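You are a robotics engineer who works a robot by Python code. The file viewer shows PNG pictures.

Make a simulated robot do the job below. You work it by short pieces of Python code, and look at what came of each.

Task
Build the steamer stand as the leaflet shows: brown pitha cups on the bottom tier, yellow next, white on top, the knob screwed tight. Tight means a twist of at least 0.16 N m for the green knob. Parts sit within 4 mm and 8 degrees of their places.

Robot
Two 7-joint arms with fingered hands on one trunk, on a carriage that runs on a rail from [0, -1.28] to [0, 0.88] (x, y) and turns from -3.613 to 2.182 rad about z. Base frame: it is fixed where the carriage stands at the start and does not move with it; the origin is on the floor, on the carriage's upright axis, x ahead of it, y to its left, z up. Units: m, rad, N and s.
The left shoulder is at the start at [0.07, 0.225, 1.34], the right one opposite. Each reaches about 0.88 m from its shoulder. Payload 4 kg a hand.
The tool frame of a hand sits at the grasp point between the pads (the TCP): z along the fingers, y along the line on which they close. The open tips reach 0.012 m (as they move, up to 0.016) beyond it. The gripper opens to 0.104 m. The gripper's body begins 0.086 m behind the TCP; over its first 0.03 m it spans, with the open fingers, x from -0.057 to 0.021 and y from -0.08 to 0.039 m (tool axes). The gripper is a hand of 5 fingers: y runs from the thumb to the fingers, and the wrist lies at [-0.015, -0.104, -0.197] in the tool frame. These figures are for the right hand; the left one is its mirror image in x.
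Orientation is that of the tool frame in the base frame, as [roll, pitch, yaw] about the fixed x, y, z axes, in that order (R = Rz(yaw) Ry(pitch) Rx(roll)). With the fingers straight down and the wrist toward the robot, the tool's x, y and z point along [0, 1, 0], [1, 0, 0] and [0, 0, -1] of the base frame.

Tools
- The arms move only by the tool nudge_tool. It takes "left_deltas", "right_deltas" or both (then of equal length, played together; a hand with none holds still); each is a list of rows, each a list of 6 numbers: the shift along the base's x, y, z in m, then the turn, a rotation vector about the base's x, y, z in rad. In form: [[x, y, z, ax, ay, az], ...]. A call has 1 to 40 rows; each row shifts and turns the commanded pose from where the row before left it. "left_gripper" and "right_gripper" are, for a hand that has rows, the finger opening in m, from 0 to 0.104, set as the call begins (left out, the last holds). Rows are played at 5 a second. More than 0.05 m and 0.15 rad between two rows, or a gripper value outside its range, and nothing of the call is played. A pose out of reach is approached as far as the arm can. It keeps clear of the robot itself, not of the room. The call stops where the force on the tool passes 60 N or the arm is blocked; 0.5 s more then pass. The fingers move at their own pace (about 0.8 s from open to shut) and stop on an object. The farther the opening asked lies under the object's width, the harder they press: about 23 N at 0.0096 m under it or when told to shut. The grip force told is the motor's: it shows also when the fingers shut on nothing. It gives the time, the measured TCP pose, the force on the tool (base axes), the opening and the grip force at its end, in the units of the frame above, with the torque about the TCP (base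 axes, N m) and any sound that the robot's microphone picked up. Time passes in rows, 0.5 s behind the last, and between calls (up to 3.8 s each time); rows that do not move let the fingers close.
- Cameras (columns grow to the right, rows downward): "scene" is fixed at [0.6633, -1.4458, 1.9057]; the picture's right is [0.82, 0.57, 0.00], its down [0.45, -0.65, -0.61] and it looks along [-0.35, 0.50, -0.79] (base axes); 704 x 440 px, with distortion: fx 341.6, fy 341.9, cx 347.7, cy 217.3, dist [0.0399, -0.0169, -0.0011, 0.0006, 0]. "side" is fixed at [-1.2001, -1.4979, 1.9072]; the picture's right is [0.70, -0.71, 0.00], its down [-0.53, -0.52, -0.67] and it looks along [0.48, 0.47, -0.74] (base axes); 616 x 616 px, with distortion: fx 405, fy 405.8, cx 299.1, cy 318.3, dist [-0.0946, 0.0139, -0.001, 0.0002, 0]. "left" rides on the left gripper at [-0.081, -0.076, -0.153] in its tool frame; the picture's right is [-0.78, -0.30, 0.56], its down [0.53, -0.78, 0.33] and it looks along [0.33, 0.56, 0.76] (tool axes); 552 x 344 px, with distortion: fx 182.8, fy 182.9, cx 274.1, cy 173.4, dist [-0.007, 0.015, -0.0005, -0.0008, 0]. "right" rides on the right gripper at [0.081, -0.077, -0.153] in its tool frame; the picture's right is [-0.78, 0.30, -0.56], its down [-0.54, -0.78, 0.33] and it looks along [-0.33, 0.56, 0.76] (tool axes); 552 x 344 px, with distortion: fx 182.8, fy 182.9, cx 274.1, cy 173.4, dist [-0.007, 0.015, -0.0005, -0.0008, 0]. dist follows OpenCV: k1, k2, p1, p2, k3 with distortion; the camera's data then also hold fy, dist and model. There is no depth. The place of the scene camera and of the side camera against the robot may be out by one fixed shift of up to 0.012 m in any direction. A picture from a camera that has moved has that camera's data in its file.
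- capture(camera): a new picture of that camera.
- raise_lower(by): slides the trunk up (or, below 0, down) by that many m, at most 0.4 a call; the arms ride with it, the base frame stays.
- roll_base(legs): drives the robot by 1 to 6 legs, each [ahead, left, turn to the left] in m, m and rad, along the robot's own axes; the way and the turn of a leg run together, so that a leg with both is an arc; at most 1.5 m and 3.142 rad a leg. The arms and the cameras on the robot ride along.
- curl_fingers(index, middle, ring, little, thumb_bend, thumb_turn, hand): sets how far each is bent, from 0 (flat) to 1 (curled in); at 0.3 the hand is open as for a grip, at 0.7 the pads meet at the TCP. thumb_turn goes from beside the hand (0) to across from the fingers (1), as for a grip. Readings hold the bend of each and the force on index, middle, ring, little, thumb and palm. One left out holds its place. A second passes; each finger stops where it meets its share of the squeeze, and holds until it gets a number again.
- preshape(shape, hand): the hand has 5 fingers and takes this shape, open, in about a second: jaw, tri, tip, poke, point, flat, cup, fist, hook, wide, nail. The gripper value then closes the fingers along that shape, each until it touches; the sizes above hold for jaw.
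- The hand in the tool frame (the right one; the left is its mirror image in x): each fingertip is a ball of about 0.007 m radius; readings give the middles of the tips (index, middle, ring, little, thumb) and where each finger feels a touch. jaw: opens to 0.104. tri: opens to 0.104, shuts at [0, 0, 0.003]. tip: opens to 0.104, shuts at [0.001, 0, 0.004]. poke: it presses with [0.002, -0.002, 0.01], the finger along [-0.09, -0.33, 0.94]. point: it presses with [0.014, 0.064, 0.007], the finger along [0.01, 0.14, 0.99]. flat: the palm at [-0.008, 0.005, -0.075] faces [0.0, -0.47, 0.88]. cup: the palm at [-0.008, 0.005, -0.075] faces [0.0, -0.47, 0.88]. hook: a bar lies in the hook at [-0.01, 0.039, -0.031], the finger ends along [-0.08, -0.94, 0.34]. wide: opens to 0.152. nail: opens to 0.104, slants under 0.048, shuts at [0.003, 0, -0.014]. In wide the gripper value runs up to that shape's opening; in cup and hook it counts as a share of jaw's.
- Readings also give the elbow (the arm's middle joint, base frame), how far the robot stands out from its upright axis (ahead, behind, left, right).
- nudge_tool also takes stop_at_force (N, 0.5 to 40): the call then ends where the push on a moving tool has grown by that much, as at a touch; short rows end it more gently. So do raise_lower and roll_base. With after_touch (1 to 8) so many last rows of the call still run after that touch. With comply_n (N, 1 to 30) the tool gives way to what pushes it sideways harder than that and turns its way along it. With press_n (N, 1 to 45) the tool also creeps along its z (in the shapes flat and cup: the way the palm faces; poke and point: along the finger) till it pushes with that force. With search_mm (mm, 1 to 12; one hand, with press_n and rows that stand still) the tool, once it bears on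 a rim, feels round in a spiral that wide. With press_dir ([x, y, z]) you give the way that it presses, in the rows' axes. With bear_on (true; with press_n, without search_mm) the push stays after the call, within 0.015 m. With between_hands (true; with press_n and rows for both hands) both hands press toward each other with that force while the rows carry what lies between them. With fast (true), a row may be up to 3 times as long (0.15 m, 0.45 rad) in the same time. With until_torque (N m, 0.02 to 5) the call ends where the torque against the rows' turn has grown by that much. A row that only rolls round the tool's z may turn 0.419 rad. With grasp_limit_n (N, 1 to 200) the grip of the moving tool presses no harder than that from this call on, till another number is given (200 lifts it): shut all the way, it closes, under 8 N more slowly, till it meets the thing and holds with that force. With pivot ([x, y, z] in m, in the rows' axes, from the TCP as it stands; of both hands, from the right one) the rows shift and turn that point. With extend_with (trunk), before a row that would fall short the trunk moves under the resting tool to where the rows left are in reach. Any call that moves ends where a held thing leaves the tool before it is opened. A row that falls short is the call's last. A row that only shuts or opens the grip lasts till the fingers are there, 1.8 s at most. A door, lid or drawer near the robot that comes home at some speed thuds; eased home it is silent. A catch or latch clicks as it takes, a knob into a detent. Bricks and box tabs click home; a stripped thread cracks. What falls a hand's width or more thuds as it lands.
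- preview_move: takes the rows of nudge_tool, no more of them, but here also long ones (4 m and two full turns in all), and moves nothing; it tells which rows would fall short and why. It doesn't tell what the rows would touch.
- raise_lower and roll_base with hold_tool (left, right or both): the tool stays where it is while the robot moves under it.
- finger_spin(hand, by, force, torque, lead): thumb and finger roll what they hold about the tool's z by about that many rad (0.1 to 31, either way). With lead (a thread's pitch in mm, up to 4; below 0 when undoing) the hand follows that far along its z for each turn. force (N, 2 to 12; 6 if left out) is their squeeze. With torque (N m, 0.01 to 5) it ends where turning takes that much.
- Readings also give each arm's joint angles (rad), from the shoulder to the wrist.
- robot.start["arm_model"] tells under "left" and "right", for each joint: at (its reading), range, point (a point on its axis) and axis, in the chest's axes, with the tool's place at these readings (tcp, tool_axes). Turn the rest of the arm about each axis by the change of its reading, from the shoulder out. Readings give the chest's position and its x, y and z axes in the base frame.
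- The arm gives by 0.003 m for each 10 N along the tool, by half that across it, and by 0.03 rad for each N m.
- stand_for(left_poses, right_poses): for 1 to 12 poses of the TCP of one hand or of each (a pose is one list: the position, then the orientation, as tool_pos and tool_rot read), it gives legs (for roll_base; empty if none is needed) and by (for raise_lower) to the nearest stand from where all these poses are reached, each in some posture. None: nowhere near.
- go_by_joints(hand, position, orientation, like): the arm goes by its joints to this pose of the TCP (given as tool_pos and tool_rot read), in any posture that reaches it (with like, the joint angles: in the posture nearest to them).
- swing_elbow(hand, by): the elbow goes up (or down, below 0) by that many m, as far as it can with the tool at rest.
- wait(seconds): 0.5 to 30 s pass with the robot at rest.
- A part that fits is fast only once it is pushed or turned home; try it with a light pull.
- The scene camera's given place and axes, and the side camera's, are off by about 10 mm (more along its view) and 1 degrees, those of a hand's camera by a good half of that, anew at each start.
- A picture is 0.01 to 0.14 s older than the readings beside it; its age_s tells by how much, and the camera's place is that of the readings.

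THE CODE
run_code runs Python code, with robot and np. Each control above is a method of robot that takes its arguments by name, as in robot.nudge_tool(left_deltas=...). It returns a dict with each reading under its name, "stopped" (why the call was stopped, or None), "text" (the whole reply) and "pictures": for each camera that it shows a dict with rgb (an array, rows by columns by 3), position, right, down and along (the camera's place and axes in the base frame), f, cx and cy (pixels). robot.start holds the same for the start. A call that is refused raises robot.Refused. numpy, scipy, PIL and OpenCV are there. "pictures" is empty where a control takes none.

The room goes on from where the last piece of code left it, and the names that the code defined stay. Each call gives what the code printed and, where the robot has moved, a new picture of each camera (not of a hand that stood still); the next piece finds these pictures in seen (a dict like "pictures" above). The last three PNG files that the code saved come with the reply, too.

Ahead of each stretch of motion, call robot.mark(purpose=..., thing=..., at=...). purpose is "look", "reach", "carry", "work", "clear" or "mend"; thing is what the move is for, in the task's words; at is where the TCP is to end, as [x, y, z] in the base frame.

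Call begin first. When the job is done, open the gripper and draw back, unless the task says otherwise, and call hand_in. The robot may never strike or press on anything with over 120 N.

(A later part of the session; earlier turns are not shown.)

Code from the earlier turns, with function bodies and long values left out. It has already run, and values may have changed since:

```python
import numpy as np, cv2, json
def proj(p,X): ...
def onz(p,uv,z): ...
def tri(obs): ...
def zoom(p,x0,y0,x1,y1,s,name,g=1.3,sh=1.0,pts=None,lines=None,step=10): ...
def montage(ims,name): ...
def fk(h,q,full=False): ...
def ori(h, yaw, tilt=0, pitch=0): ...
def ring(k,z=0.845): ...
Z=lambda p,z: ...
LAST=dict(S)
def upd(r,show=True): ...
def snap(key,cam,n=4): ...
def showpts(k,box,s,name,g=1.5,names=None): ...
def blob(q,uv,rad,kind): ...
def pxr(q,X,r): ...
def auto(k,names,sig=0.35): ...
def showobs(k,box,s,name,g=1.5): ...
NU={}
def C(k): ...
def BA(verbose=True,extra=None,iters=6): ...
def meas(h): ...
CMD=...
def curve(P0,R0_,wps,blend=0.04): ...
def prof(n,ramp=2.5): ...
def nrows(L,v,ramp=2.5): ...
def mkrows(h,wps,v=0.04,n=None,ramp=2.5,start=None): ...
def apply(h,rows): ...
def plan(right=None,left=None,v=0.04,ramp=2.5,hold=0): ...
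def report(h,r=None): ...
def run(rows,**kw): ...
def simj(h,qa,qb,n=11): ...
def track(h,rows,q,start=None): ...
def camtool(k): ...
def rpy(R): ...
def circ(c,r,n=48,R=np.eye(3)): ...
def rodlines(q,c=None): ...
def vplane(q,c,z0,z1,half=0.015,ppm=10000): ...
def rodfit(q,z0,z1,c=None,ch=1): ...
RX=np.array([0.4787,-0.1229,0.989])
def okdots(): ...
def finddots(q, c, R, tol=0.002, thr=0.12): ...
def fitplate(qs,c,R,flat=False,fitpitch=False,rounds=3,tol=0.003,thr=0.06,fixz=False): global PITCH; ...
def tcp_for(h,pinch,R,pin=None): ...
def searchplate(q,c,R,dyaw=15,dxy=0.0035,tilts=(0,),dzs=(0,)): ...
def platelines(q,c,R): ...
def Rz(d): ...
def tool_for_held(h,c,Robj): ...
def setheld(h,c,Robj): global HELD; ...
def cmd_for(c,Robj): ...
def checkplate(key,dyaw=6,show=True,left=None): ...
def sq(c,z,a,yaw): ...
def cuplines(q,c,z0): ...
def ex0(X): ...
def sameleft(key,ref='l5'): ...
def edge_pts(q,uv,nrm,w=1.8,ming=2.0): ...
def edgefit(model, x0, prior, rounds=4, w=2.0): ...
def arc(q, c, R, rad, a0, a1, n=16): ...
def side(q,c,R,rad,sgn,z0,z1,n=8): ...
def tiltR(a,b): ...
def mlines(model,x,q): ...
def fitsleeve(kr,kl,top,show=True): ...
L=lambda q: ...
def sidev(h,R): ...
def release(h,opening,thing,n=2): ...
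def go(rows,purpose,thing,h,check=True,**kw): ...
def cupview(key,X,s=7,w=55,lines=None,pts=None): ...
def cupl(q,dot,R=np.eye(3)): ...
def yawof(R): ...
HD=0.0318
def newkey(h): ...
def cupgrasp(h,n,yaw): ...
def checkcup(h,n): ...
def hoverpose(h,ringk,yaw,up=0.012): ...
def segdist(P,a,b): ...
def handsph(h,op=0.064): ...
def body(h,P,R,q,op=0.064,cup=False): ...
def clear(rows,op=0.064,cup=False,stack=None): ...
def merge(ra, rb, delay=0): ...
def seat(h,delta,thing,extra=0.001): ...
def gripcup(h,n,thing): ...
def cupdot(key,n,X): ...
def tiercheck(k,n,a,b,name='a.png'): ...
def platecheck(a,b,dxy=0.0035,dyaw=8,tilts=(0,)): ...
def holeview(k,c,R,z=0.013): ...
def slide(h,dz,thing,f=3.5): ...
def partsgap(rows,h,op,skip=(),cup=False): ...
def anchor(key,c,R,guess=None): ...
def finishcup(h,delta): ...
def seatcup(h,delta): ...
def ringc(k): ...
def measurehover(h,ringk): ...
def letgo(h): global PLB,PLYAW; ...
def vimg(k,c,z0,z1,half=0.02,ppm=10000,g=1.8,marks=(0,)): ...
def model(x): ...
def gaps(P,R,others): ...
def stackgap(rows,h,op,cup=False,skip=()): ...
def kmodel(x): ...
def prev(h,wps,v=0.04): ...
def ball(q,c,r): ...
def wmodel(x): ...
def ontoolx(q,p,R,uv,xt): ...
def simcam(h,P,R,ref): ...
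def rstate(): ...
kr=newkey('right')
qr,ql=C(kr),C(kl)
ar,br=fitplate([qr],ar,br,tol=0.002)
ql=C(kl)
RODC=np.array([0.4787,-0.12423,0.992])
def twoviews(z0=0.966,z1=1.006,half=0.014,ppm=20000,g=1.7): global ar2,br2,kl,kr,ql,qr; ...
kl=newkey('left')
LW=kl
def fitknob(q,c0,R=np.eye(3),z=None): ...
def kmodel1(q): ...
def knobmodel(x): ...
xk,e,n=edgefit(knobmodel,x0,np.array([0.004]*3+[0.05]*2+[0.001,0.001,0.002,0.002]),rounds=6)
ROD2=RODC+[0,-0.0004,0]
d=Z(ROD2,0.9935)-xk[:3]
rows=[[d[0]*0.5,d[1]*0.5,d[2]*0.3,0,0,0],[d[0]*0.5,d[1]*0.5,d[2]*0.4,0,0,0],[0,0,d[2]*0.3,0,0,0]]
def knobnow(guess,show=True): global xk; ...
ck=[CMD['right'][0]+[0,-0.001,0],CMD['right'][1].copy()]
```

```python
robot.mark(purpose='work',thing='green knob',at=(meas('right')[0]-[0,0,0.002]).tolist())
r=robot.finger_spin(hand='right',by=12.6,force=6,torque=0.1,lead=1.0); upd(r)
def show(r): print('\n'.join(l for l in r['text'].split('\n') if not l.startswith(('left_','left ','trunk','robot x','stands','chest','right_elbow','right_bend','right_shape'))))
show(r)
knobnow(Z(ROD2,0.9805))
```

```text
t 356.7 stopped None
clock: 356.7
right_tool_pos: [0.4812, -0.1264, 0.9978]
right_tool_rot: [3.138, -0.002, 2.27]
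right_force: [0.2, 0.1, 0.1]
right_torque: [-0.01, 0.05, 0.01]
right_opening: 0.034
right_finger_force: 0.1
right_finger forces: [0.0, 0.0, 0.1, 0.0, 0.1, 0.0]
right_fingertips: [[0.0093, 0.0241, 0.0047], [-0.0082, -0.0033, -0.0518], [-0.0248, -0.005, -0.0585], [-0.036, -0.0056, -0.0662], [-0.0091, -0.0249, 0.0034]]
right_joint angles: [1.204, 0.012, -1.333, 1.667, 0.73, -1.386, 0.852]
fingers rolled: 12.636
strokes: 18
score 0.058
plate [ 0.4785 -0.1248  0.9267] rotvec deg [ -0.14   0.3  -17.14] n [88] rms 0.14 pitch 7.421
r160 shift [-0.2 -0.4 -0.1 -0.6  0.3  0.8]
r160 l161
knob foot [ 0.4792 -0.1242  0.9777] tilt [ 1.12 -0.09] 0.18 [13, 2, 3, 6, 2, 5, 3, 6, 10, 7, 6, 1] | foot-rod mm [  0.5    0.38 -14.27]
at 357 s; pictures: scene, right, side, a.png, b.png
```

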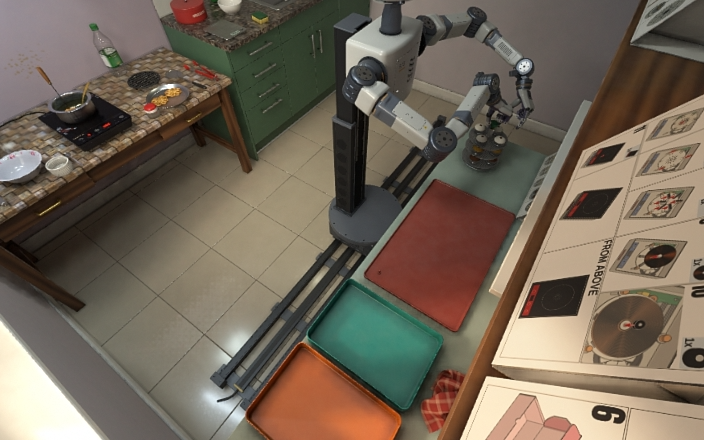

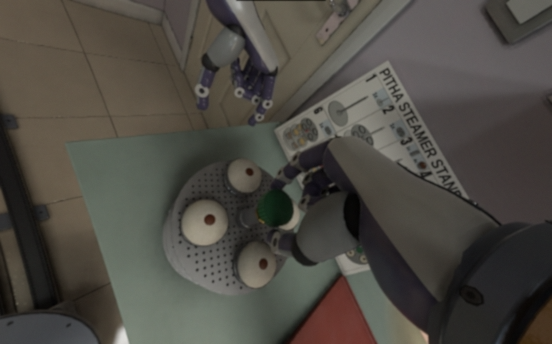

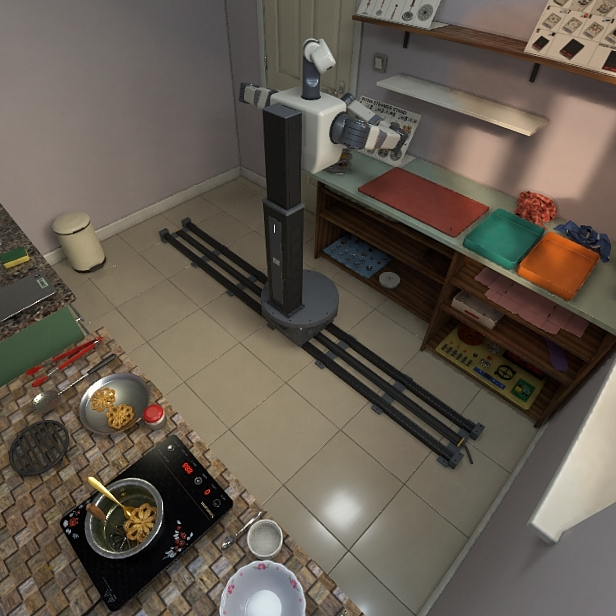

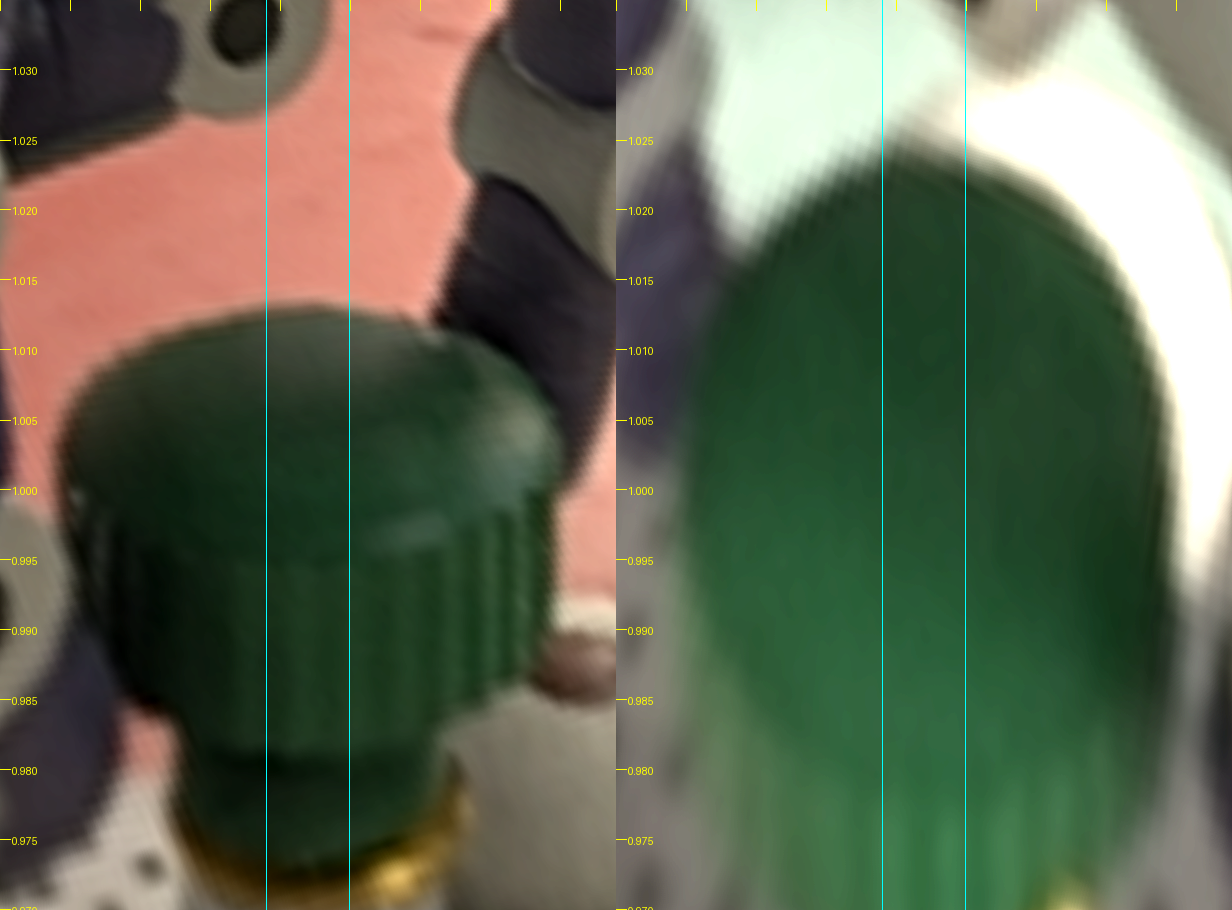

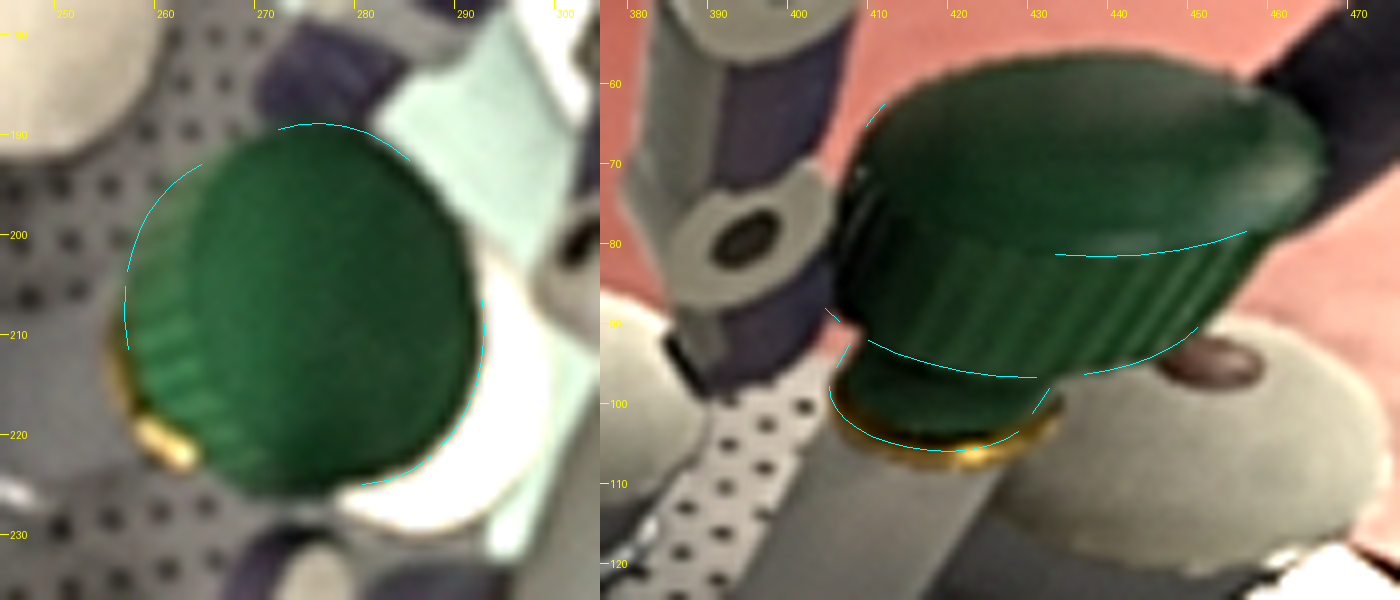

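```python
CMD['right']=list(meas('right'))
r=go({'right_deltas':[[-0.0004,0.0,0.0035,0,0,0]]},'work','green knob','right',check=False)
robot.mark(purpose='work',thing='green knob',at=(meas('right')[0]-[0,0,0.002]).tolist())
r=robot.finger_spin(hand='right',by=16,force=10,torque=0.22,lead=1.0); upd(r); show(r)
knobnow(Z(ROD2,0.978))
```

```text
t 357.4 stopped None
  right pos [ 0.4804 -0.1257  1.0024] err mm [-0.4  0.7  1.1] mrad [1. 1. 0.] F [0.0, -0.8, 0.8] T [-0.01, 0.03, 0.02] open 0.0389 grip 0.1
["right joints allow a turn about the tool's z of: [1.396, -2.094]"]
t 412.0 stopped the grip shut on nothing
clock: 412.0
right_tool_pos: [0.4846, -0.1344, 0.9986]
right_tool_rot: [-3.135, 0.007, 2.254]
right_force: [1.0, -1.2, 0.3]
right_mean force: [2.17, -1.05, 0.14]
right_torque: [-0.02, 0.0, 0.02]
right_opening: 0.0001
right_finger_force: 10.0
right_finger forces: [0.0, 0.0, 0.0, 0.0, 0.0, 0.1]
right_fingertips: [[0.0021, 0.0033, 0.0044], [-0.009, -0.0035, -0.0546], [-0.0249, -0.0068, -0.0613], [-0.0363, -0.0066, -0.0672], [-0.0012, -0.0067, 0.0033]]
right_joint angles: [1.134, 0.003, -1.257, 1.672, 0.672, -1.456, 0.794]
fingers rolled: 10.926
strokes: 14
stopped: the grip shut on nothing
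score 0.018
plate [ 0.4805 -0.1241  0.9252] rotvec deg [  0.29  -2.06 -19.05] n [41] rms 0.68 pitch 7.421
r162 shift [ 0.3 -0.5 -1.  -1.5 11.3 29.2]
r162 l163
knob foot [ 0.4795 -0.1248  0.9788] tilt [ 0.49 -4.31] 0.15 [3, 3, 3, 5, 1, 0, 2, 4, 5, 3, 2, 3] | foot-rod mm [  0.8   -0.13 -13.19]
at 414 s; pictures: scene, right, side, a.png, b.png
```

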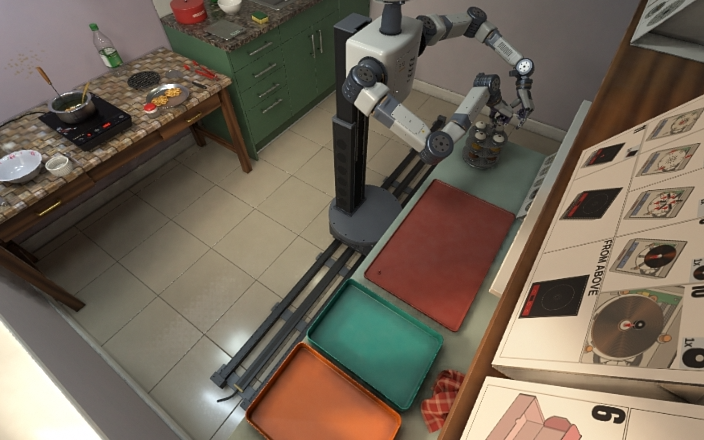

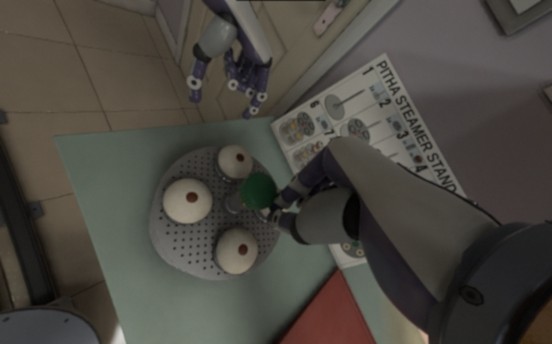

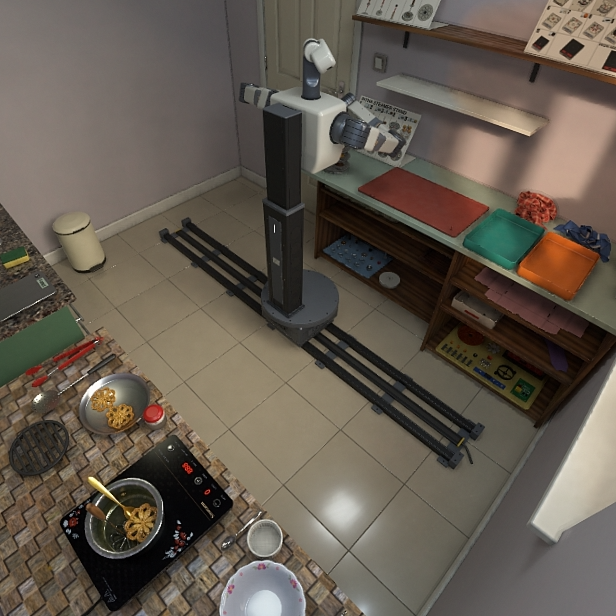

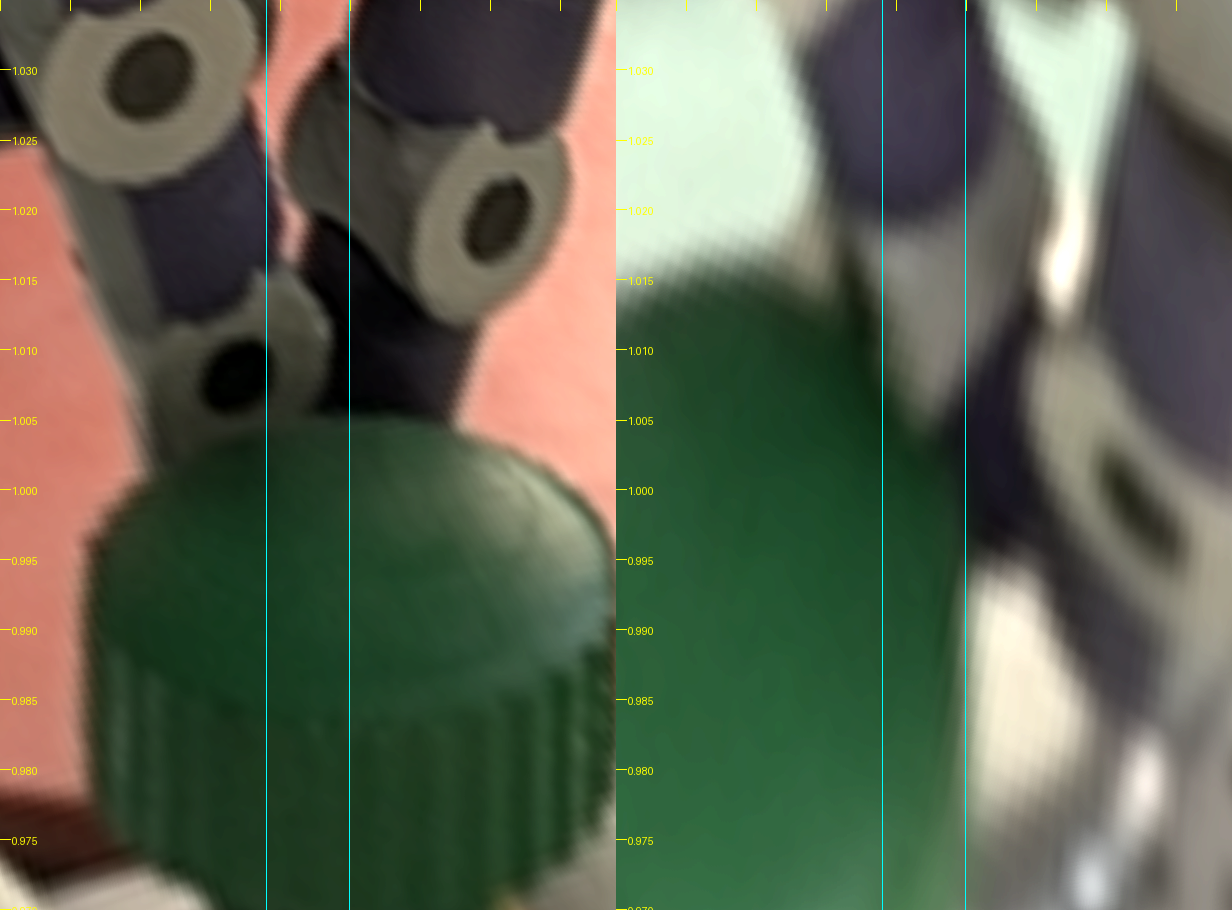

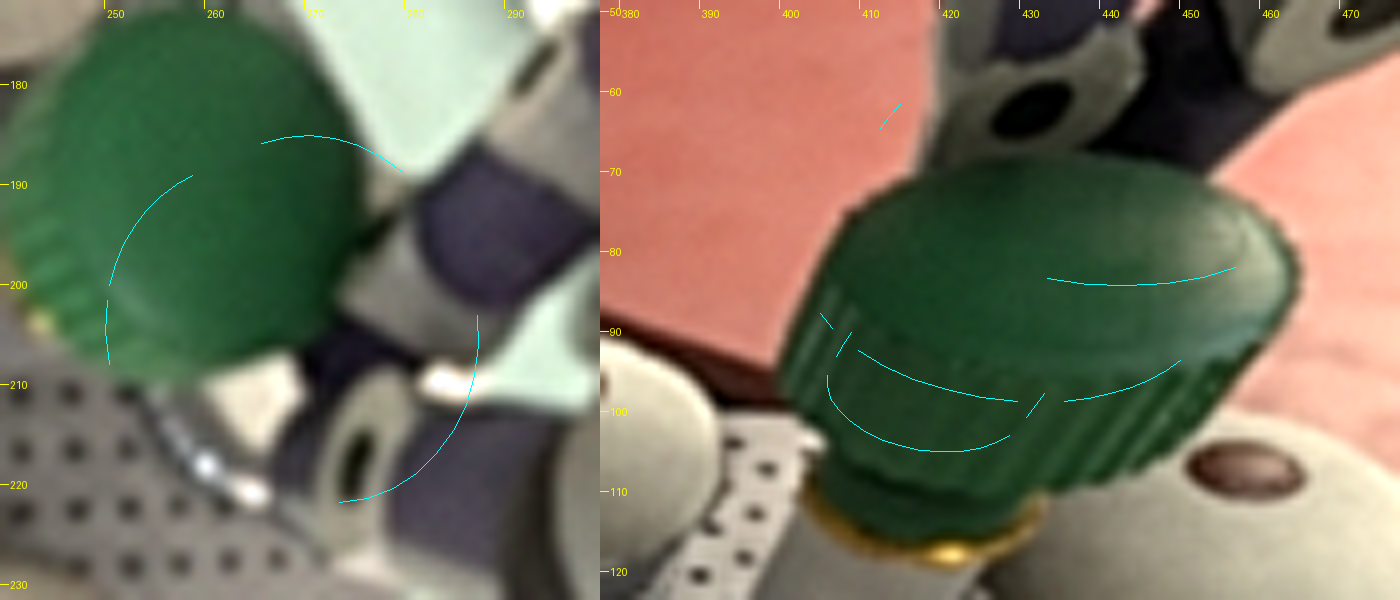

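```python
NU[kr]=np.zeros(6); qr=C(kr); ql=C(kl)
best=None
for g in [(0.476,-0.109),(0.472,-0.105),(0.479,-0.105),(0.472,-0.112),(0.479,-0.112)]:
    a_,b_=searchplate(ql,np.r_[g,0.9267],Rz(-20),dyaw=12,dxy=0.0035,tilts=(0,)); a_,b_=fitplate([ql],a_,b_,tol=0.002)
u=proj(ql,RX)[0]
zoom(ql,290,50,520,270,5,'a.png',g=1.5,step=20); zoom(qr,135,130,310,295,6,'b.png',g=1.8,step=20)
```

```text
score 0.055
plate [ 0.473  -0.1113  0.9266] rotvec deg [ 2.000e-02  3.600e-01 -2.376e+01] n [69] rms 0.11 pitch 7.421
score 0.056
plate [ 0.476  -0.1045  0.9265] rotvec deg [  0.     0.37 -23.75] n [66] rms 0.19 pitch 7.421
score 0.055
plate [ 0.476  -0.1045  0.9265] rotvec deg [  0.     0.36 -23.75] n [66] rms 0.19 pitch 7.421
score 0.055
plate [ 0.473  -0.1113  0.9266] rotvec deg [ 2.000e-02  3.600e-01 -2.376e+01] n [69] rms 0.11 pitch 7.421
score 0.051
plate [ 0.4798 -0.1142  0.9266] rotvec deg [  0.04   0.4  -23.78] n [70] rms 0.15 pitch 7.421
at 414 s; pictures: a.png, b.png
```

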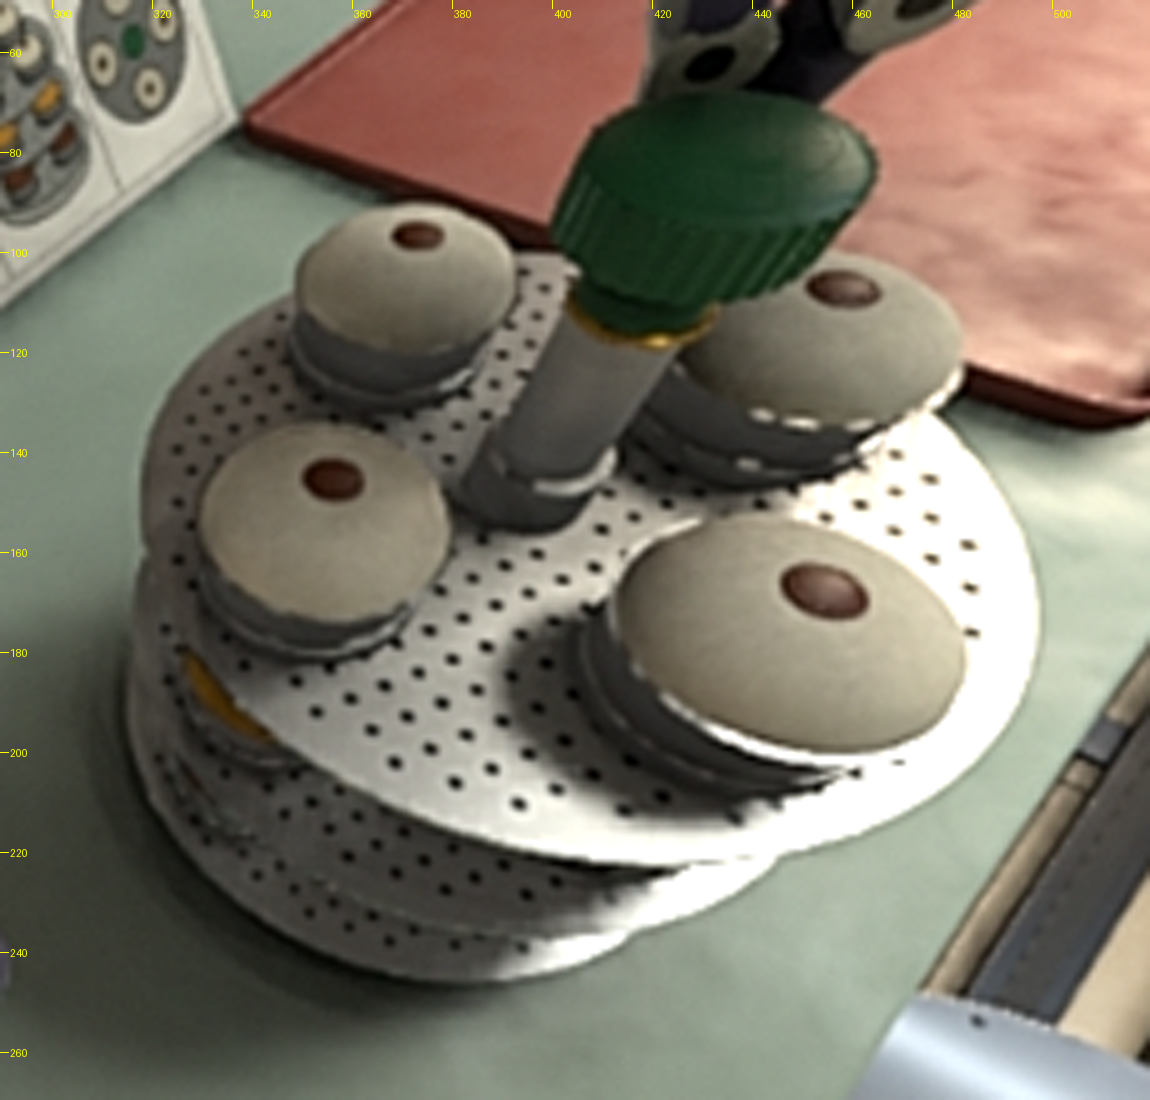

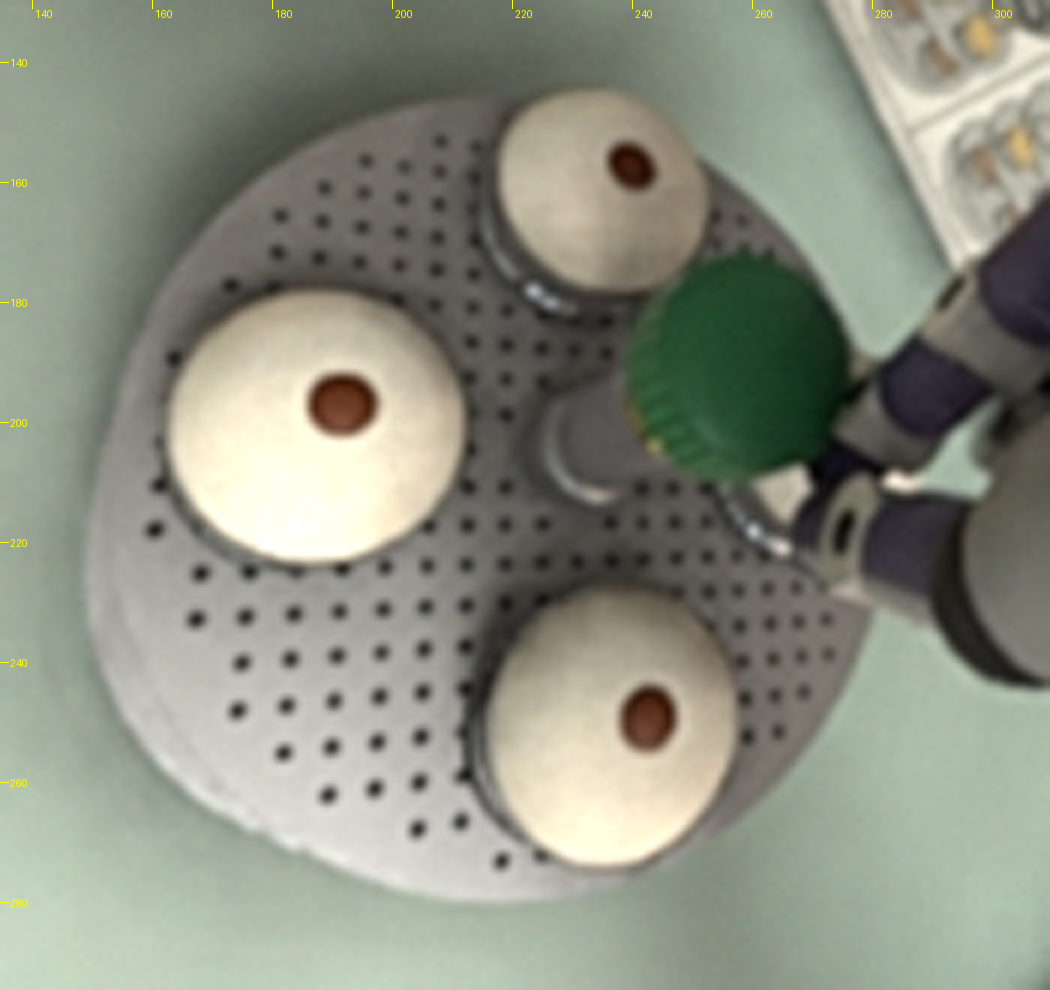

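```python
ims=[]
for g in [(0.473,-0.1113),(0.476,-0.1045)]:
    a_,b_=fitplate([ql],np.r_[g,0.9266],Rz(-23.76),tol=0.002)
    for rk,ang in(('F',0),('L',90),('N',180),('R',-90)):
        rc=a_+0.053*b_@Rz(ang)[:,0]; d=cupdot(kl,'W1',rc+[0,0,HD]); print(rk,None if d is None else ((d-rc)[:2]*1000).round(1),end='; ')
    print(); ims.append(zoom(ql,305,60,510,255,4,None,g=1.5,step=20,lines=platelines(ql,a_,b_)))
montage(ims,'a.png')
```

```text
plate [ 0.473  -0.1113  0.9266] rotvec deg [ 2.000e-02  3.600e-01 -2.376e+01] n [69] rms 0.11 pitch 7.421
F [0.9 0.9]; L [ 0.7 -0. ]; N [1.3 0.9]; R [2.8 1.7]; 
plate [ 0.476  -0.1045  0.9265] rotvec deg [  0.     0.37 -23.75] n [66] rms 0.19 pitch 7.421
F [-2.1 -5.9]; L [-2.4 -6.9]; N [ 0.7 -5.4]; R [-0.2 -5. ];
at 414 s; pictures: a.png
```

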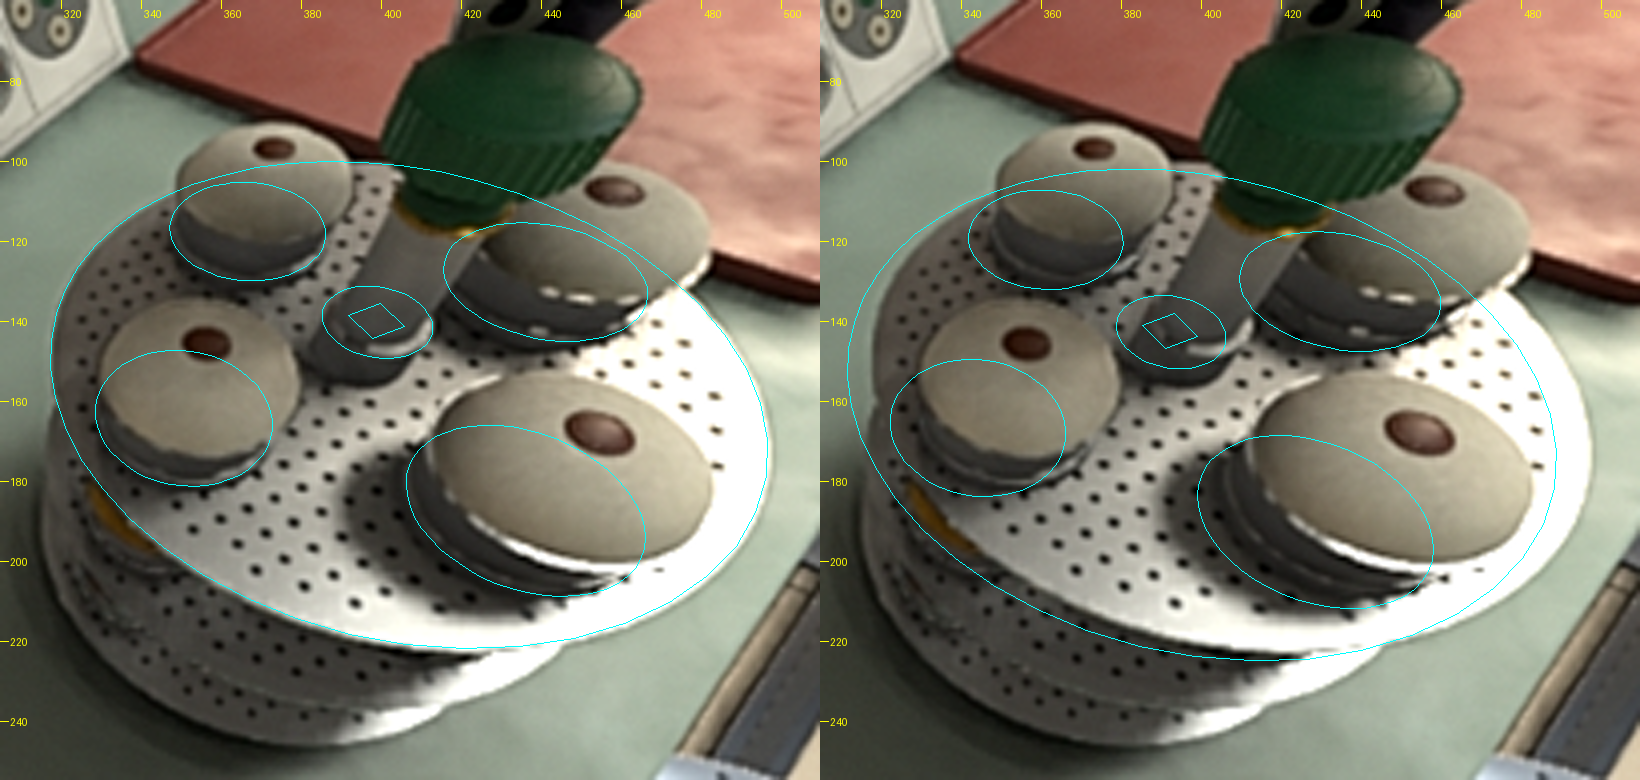

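```python
ar0,br0=ar.copy(),br.copy()
ar,br=fitplate([ql],np.array([0.473,-0.1113,0.9266]),Rz(-23.76),tol=0.002)
a_,b_=searchplate(C(kr),ar,br,dyaw=2,dxy=0.003); anchor(kr,ar,br,a_); qr=C(kr)
def dotpx(k,X):
    d=cupdot(k,'W1',X); return None if d is None else proj(C(k),d)[0]
def topcups(kr,kl,a,b):
    for rk,ang in(('F',0),('L',90),('N',180),('R',-90)):
        rc=a+0.053*b@Rz(ang)[:,0]; ur,ul=dotpx(kr,rc+[0,0,HD]),dotpx(kl,rc+[0,0,HD])
        dl=onz(C(kl),ul,rc[2]+HD)[0]; s='left only '+str(((dl-rc)[:2]*1000).round(1))
        if ur is not None and rk!='F':
            X,res=tri([(C(kr),ur),(C(kl),ul)]); s+=' both '+str(((X-rc-[0,0,HD])*1000).round(1))+str(res)
        print(rk,s)
topcups(kr,kl,ar,br); print('before:'); topcups('r160','l161',ar0,br0)
ROD3=ROD2+ar-ar0
def knobmodel2(x):
    f=x[:3]; Rk=tiltR(x[3],x[4]); rn,rh,h1,h2=x[5:9]; a=Rk[:,2]
    return [arc(ql,f+h1*a,Rk,rh,38,85,8),arc(ql,f+h1*a,Rk,rh,-85,-40,8),arc(ql,f+h1*a,Rk,rh,-25,25,6),side(ql,f,Rk,rh,-1,h1+0.001,h2-0.002,5),side(ql,f,Rk,rh,1,h1+0.001,h2-0.002,5),arc(ql,f+h2*a,Rk,rh,10,60,6),
            arc(qr,f+h2*a,Rk,rh,-170,-90,9),arc(qr,f+h1*a,Rk,rh,-80,70,14)]
xk,e,n=edgefit(knobmodel2,np.r_[Z(ROD3,0.978),0,0,0.0097,0.0175,0.0125,0.0248],np.array([0.004]*3+[0.01]*2+[0.0001]*4),rounds=6); print(xk[:3].round(4),np.degrees(xk[3:5]).round(2),e,n,ROD3)
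u=proj(qr,xk[:3]+[0,0,0.02])[0]; v=proj(ql,xk[:3]+[0,0,0.008])[0]
montage([zoom(qr,u[0]-30,u[1]-30,u[0]+30,u[1]+30,10,None,g=2.4,lines=mlines(knobmodel2,xk,qr)),zoom(ql,v[0]-45,v[1]-40,v[0]+55,v[1]+35,8,None,g=2.0,lines=mlines(knobmodel2,xk,ql))],'b.png')
montage([vimg(kk,cc,0.962,1.016,half=0.02,ppm=14000,g=2.4,marks=())[0] for kk,cc in ((LW,ROD2),('l161',ROD2),(kl,ROD3))],'a.png')
p,R=camtool(kr); print('knob in tool',R.T@(xk[:3]+[0,0,0.0187]-p),NU[kr]*1000)
```

```text
plate [ 0.473  -0.1113  0.9266] rotvec deg [ 2.000e-02  3.600e-01 -2.376e+01] n [69] rms 0.11 pitch 7.421
score 0.064
plate [ 0.4734 -0.1094  0.9265] rotvec deg [ -0.12   0.35 -23.86] n [93] rms 0.11 pitch 7.421
r162 shift [ 0.6  1.8 -0.5 -0.5  0.4  0.6]
  (dot by brightness)
F left only [0.9 0.9]
L left only [ 0.7 -0. ] both [ 0.6 -0.4 -0.6][[0.2, -0.0], [0.1, 0.2]]
N left only [1.3 0.9] both [ 1.3  0.4 -0.5][[-0.1, 0.0], [-0.1, -0.1]]
R left only [2.8 1.7] both [ 2.1  0.5 -1.3][[0.8, -0.2], [0.5, 0.7]]
before:
  (dot by brightness)
F left only [0.4 0.6]
L left only [0.8 0.1] both [ 0.7 -0.4 -0.7][[0.3, -0.0], [0.2, 0.3]]
N left only [3.  1.8] both [ 2.3  0.6 -1.4][[0.7, -0.1], [0.6, 0.7]]
R left only [1.6 2.7] both [ 1.6  0.4 -1.6][[0.2, -0.0], [0.1, 0.2]]
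[ 0.4733 -0.1109  0.9791] [-0.23  0.11] 0.1258503897581779 [8, 7, 4, 5, 5, 6, 6, 11] [ 0.47325771 -0.11164319  0.99182476]
knob in tool [0.02407842 0.00545997 0.00030923] [ 0.55820529  1.82118917 -0.49771195 -0.4560083   0.35691656  0.60566025]
at 414 s; pictures: b.png, a.png
```

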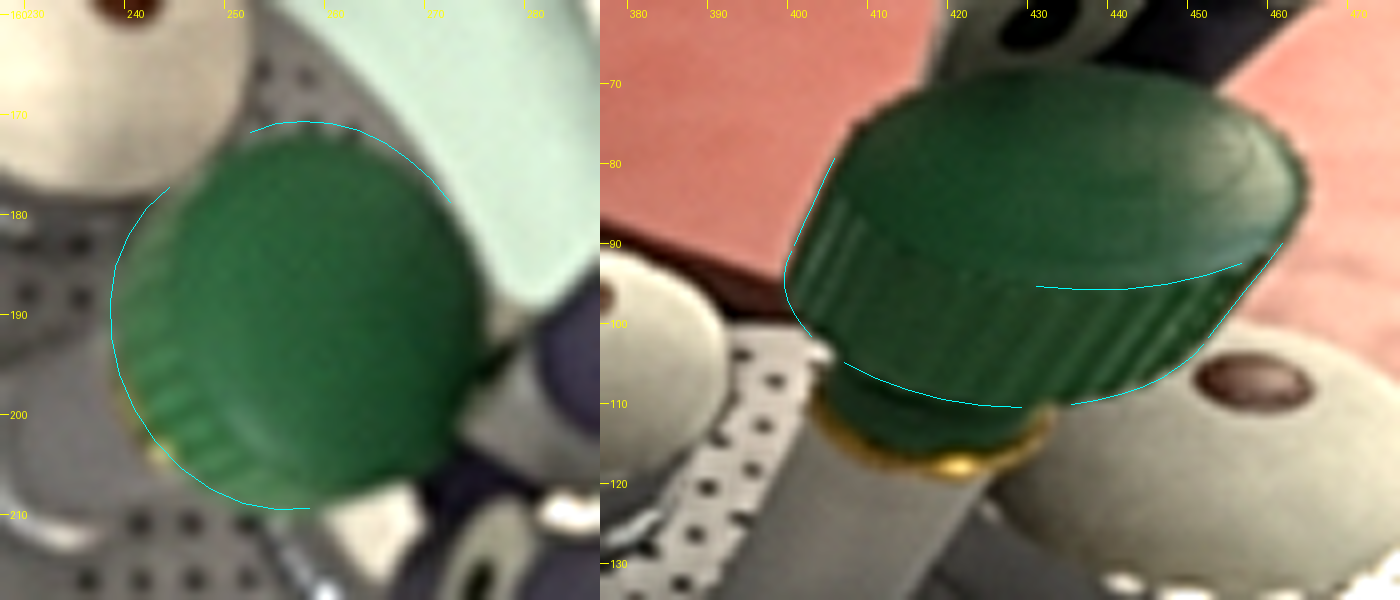

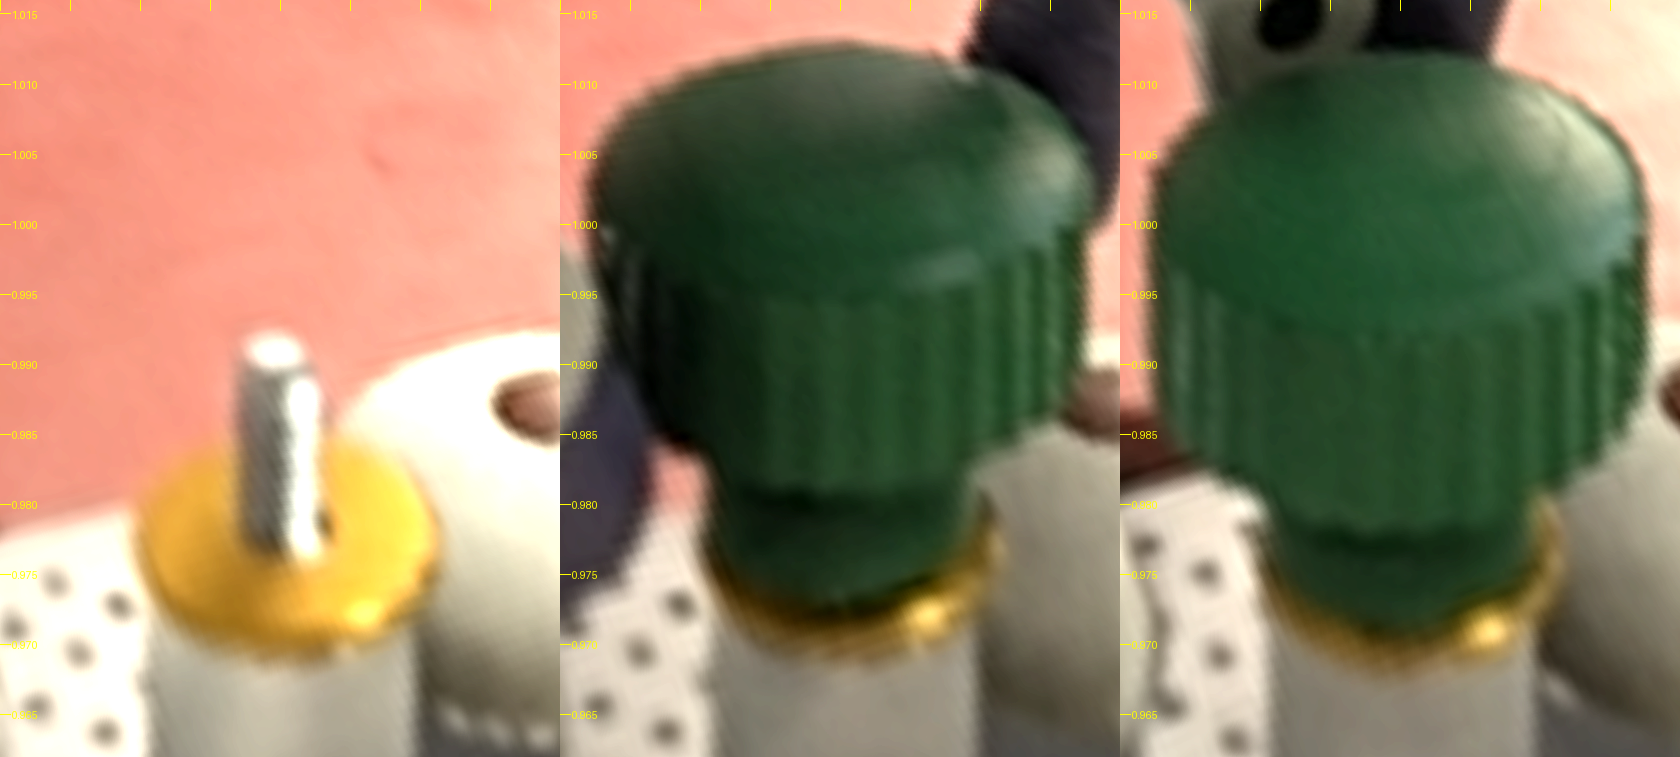

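```python
CMD['right']=list(meas('right')); Rk0=CMD['right'][1]
d=Rk0@[-0.006,0,-0.002]
r=go({'right_deltas':[np.r_[d,0,0,0].tolist()]},'mend','green knob','right',check=False)
r=robot.preshape(shape='tri',hand='right'); upd(r); show(r)
kr=newkey('right'); snap(kr,'right',6); qr=C(kr); p,R=camtool(kr)
a_,b_=searchplate(qr,ar,br,dyaw=2,dxy=0.003); a_,b_=fitplate([qr],a_,b_,tol=0.002)
KAX=np.array([0.4733,-0.1111,0.9978]); print('knob in tool',R.T@(KAX+a_-ar-p))
```

```text
t 414.5 stopped None
  right pos [ 0.4869 -0.1407  0.9998] err mm [-1.5 -1.7 -0.8] mrad [0. 0. 0.] F [-0.2, -0.9, -0.3] T [0.02, 0.0, 0.0] open 0.0001 grip 9.7
["right joints allow a turn about the tool's z of: [1.396, -2.094]"]
t 415.4 stopped None
clock: 415.4
right_tool_pos: [0.4873, -0.1408, 0.9998]
right_tool_rot: [-3.135, 0.007, 2.254]
right_force: [0.5, 0.4, 0.4]
right_torque: [-0.01, 0.02, -0.01]
right_opening: 0.0954
right_finger_force: 0.0
right_finger forces: [0.0, 0.0, 0.1, 0.0, 0.0, 0.1]
right_fingertips: [[0.0085, 0.0569, 0.0027], [-0.0077, 0.0554, 0.0036], [-0.0249, -0.0067, -0.055], [-0.0372, -0.0087, -0.0615], [-0.0004, -0.0589, 0.0023]]
right_joint angles: [1.136, 0.016, -1.251, 1.676, 0.679, -1.456, 0.785]
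score 0.061
plate [ 0.4728 -0.1113  0.9262] rotvec deg [ -0.06   0.25 -23.84] n [95] rms 0.12 pitch 7.421
knob in tool [0.03034117 0.00743447 0.00171204]
at 416 s; pictures: scene, right, side
```

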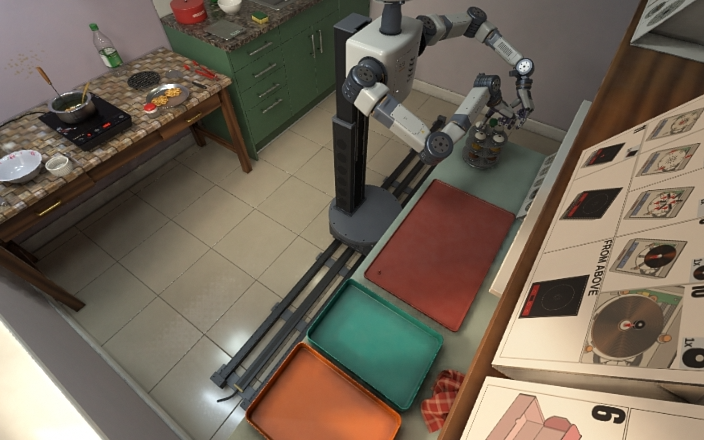

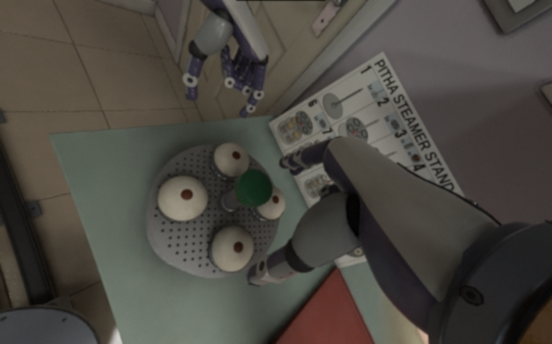

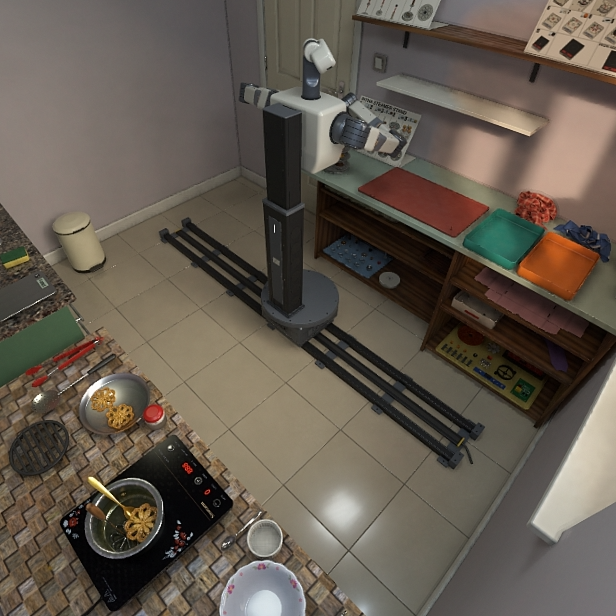

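```python
CMD['right']=list(meas('right'))
RT=ori('right',46,0); tgt=np.array([0.0008,0.0009,0.0045])
P1=CMD['right'][0]+(KAX+a_-ar-p)-RT@tgt
rows=plan(right=[(CMD['right'][0]+0.45*(P1-CMD['right'][0])+R@[0,0.003,0],ori('right',43,0),0.008),(P1,RT)],v=0.012,ramp=1.5); print(len(rows['right_deltas']))
r=go(rows,'mend','green knob','right',right_gripper=0.052); show(r)
def where():
    global kr,qr,p,R,a_,b_
    kr=newkey('right'); snap(kr,'right',6); qr=C(kr); p,R=camtool(kr)
    a_,b_=searchplate(qr,ar,br,dyaw=10,dxy=0.003); a_,b_=fitplate([qr],a_,b_,tol=0.002); print('knob in tool',R.T@(KAX+a_-ar-p))
where(); kc=KAX+a_-ar; ft=np.array(LAST['right_fingertips'])
zoom(qr,240,165,320,255,10,'a.png',g=2.2,lines=[proj(qr,circ(kc+[0,0,0.0062],0.0175)),proj(qr,circ(kc-[0,0,0.0062],0.0175))]+[ball(qr,p+R@ft[i],0.007) for i in (0,1,4)])
```

```text
5
t 419.8 stopped None
  right pos [ 0.474  -0.1144  1.0035] err mm [ 0.1 -0.6  1.2] mrad [ 2.  1. -4.] F [0.0, 0.3, 0.3] T [0.01, 0.04, 0.03] open 0.051 grip 0.0
["right joints allow a turn about the tool's z of: [1.222, -1.745]"]
clock: 419.8
right_tool_pos: [0.474, -0.1144, 1.0035]
right_tool_rot: [3.141, -0.002, 2.37]
right_force: [0.0, 0.3, 0.3]
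right_torque: [0.01, 0.04, 0.03]
right_opening: 0.051
right_finger_force: 0.0
right_finger forces: [0.0, 0.0, 0.0, 0.0, 0.1, 0.1]
right_fingertips: [[0.0088, 0.0327, 0.0046], [-0.0086, 0.0327, 0.0041], [-0.0249, -0.0067, -0.055], [-0.0364, -0.0086, -0.0618], [-0.0003, -0.0324, 0.0032]]
right_joint angles: [1.141, -0.03, -1.255, 1.641, 0.721, -1.403, 0.696]
right joints allow a turn about the tool's z of: [1.222, -1.745]
score 0.044
plate [ 0.4735 -0.1114  0.9264] rotvec deg [ -0.31   0.36 -23.85] n [76] rms 0.14 pitch 7.421
knob in tool [0.00174355 0.00186519 0.00498355]
at 420 s; pictures: scene, right, side, a.png
```

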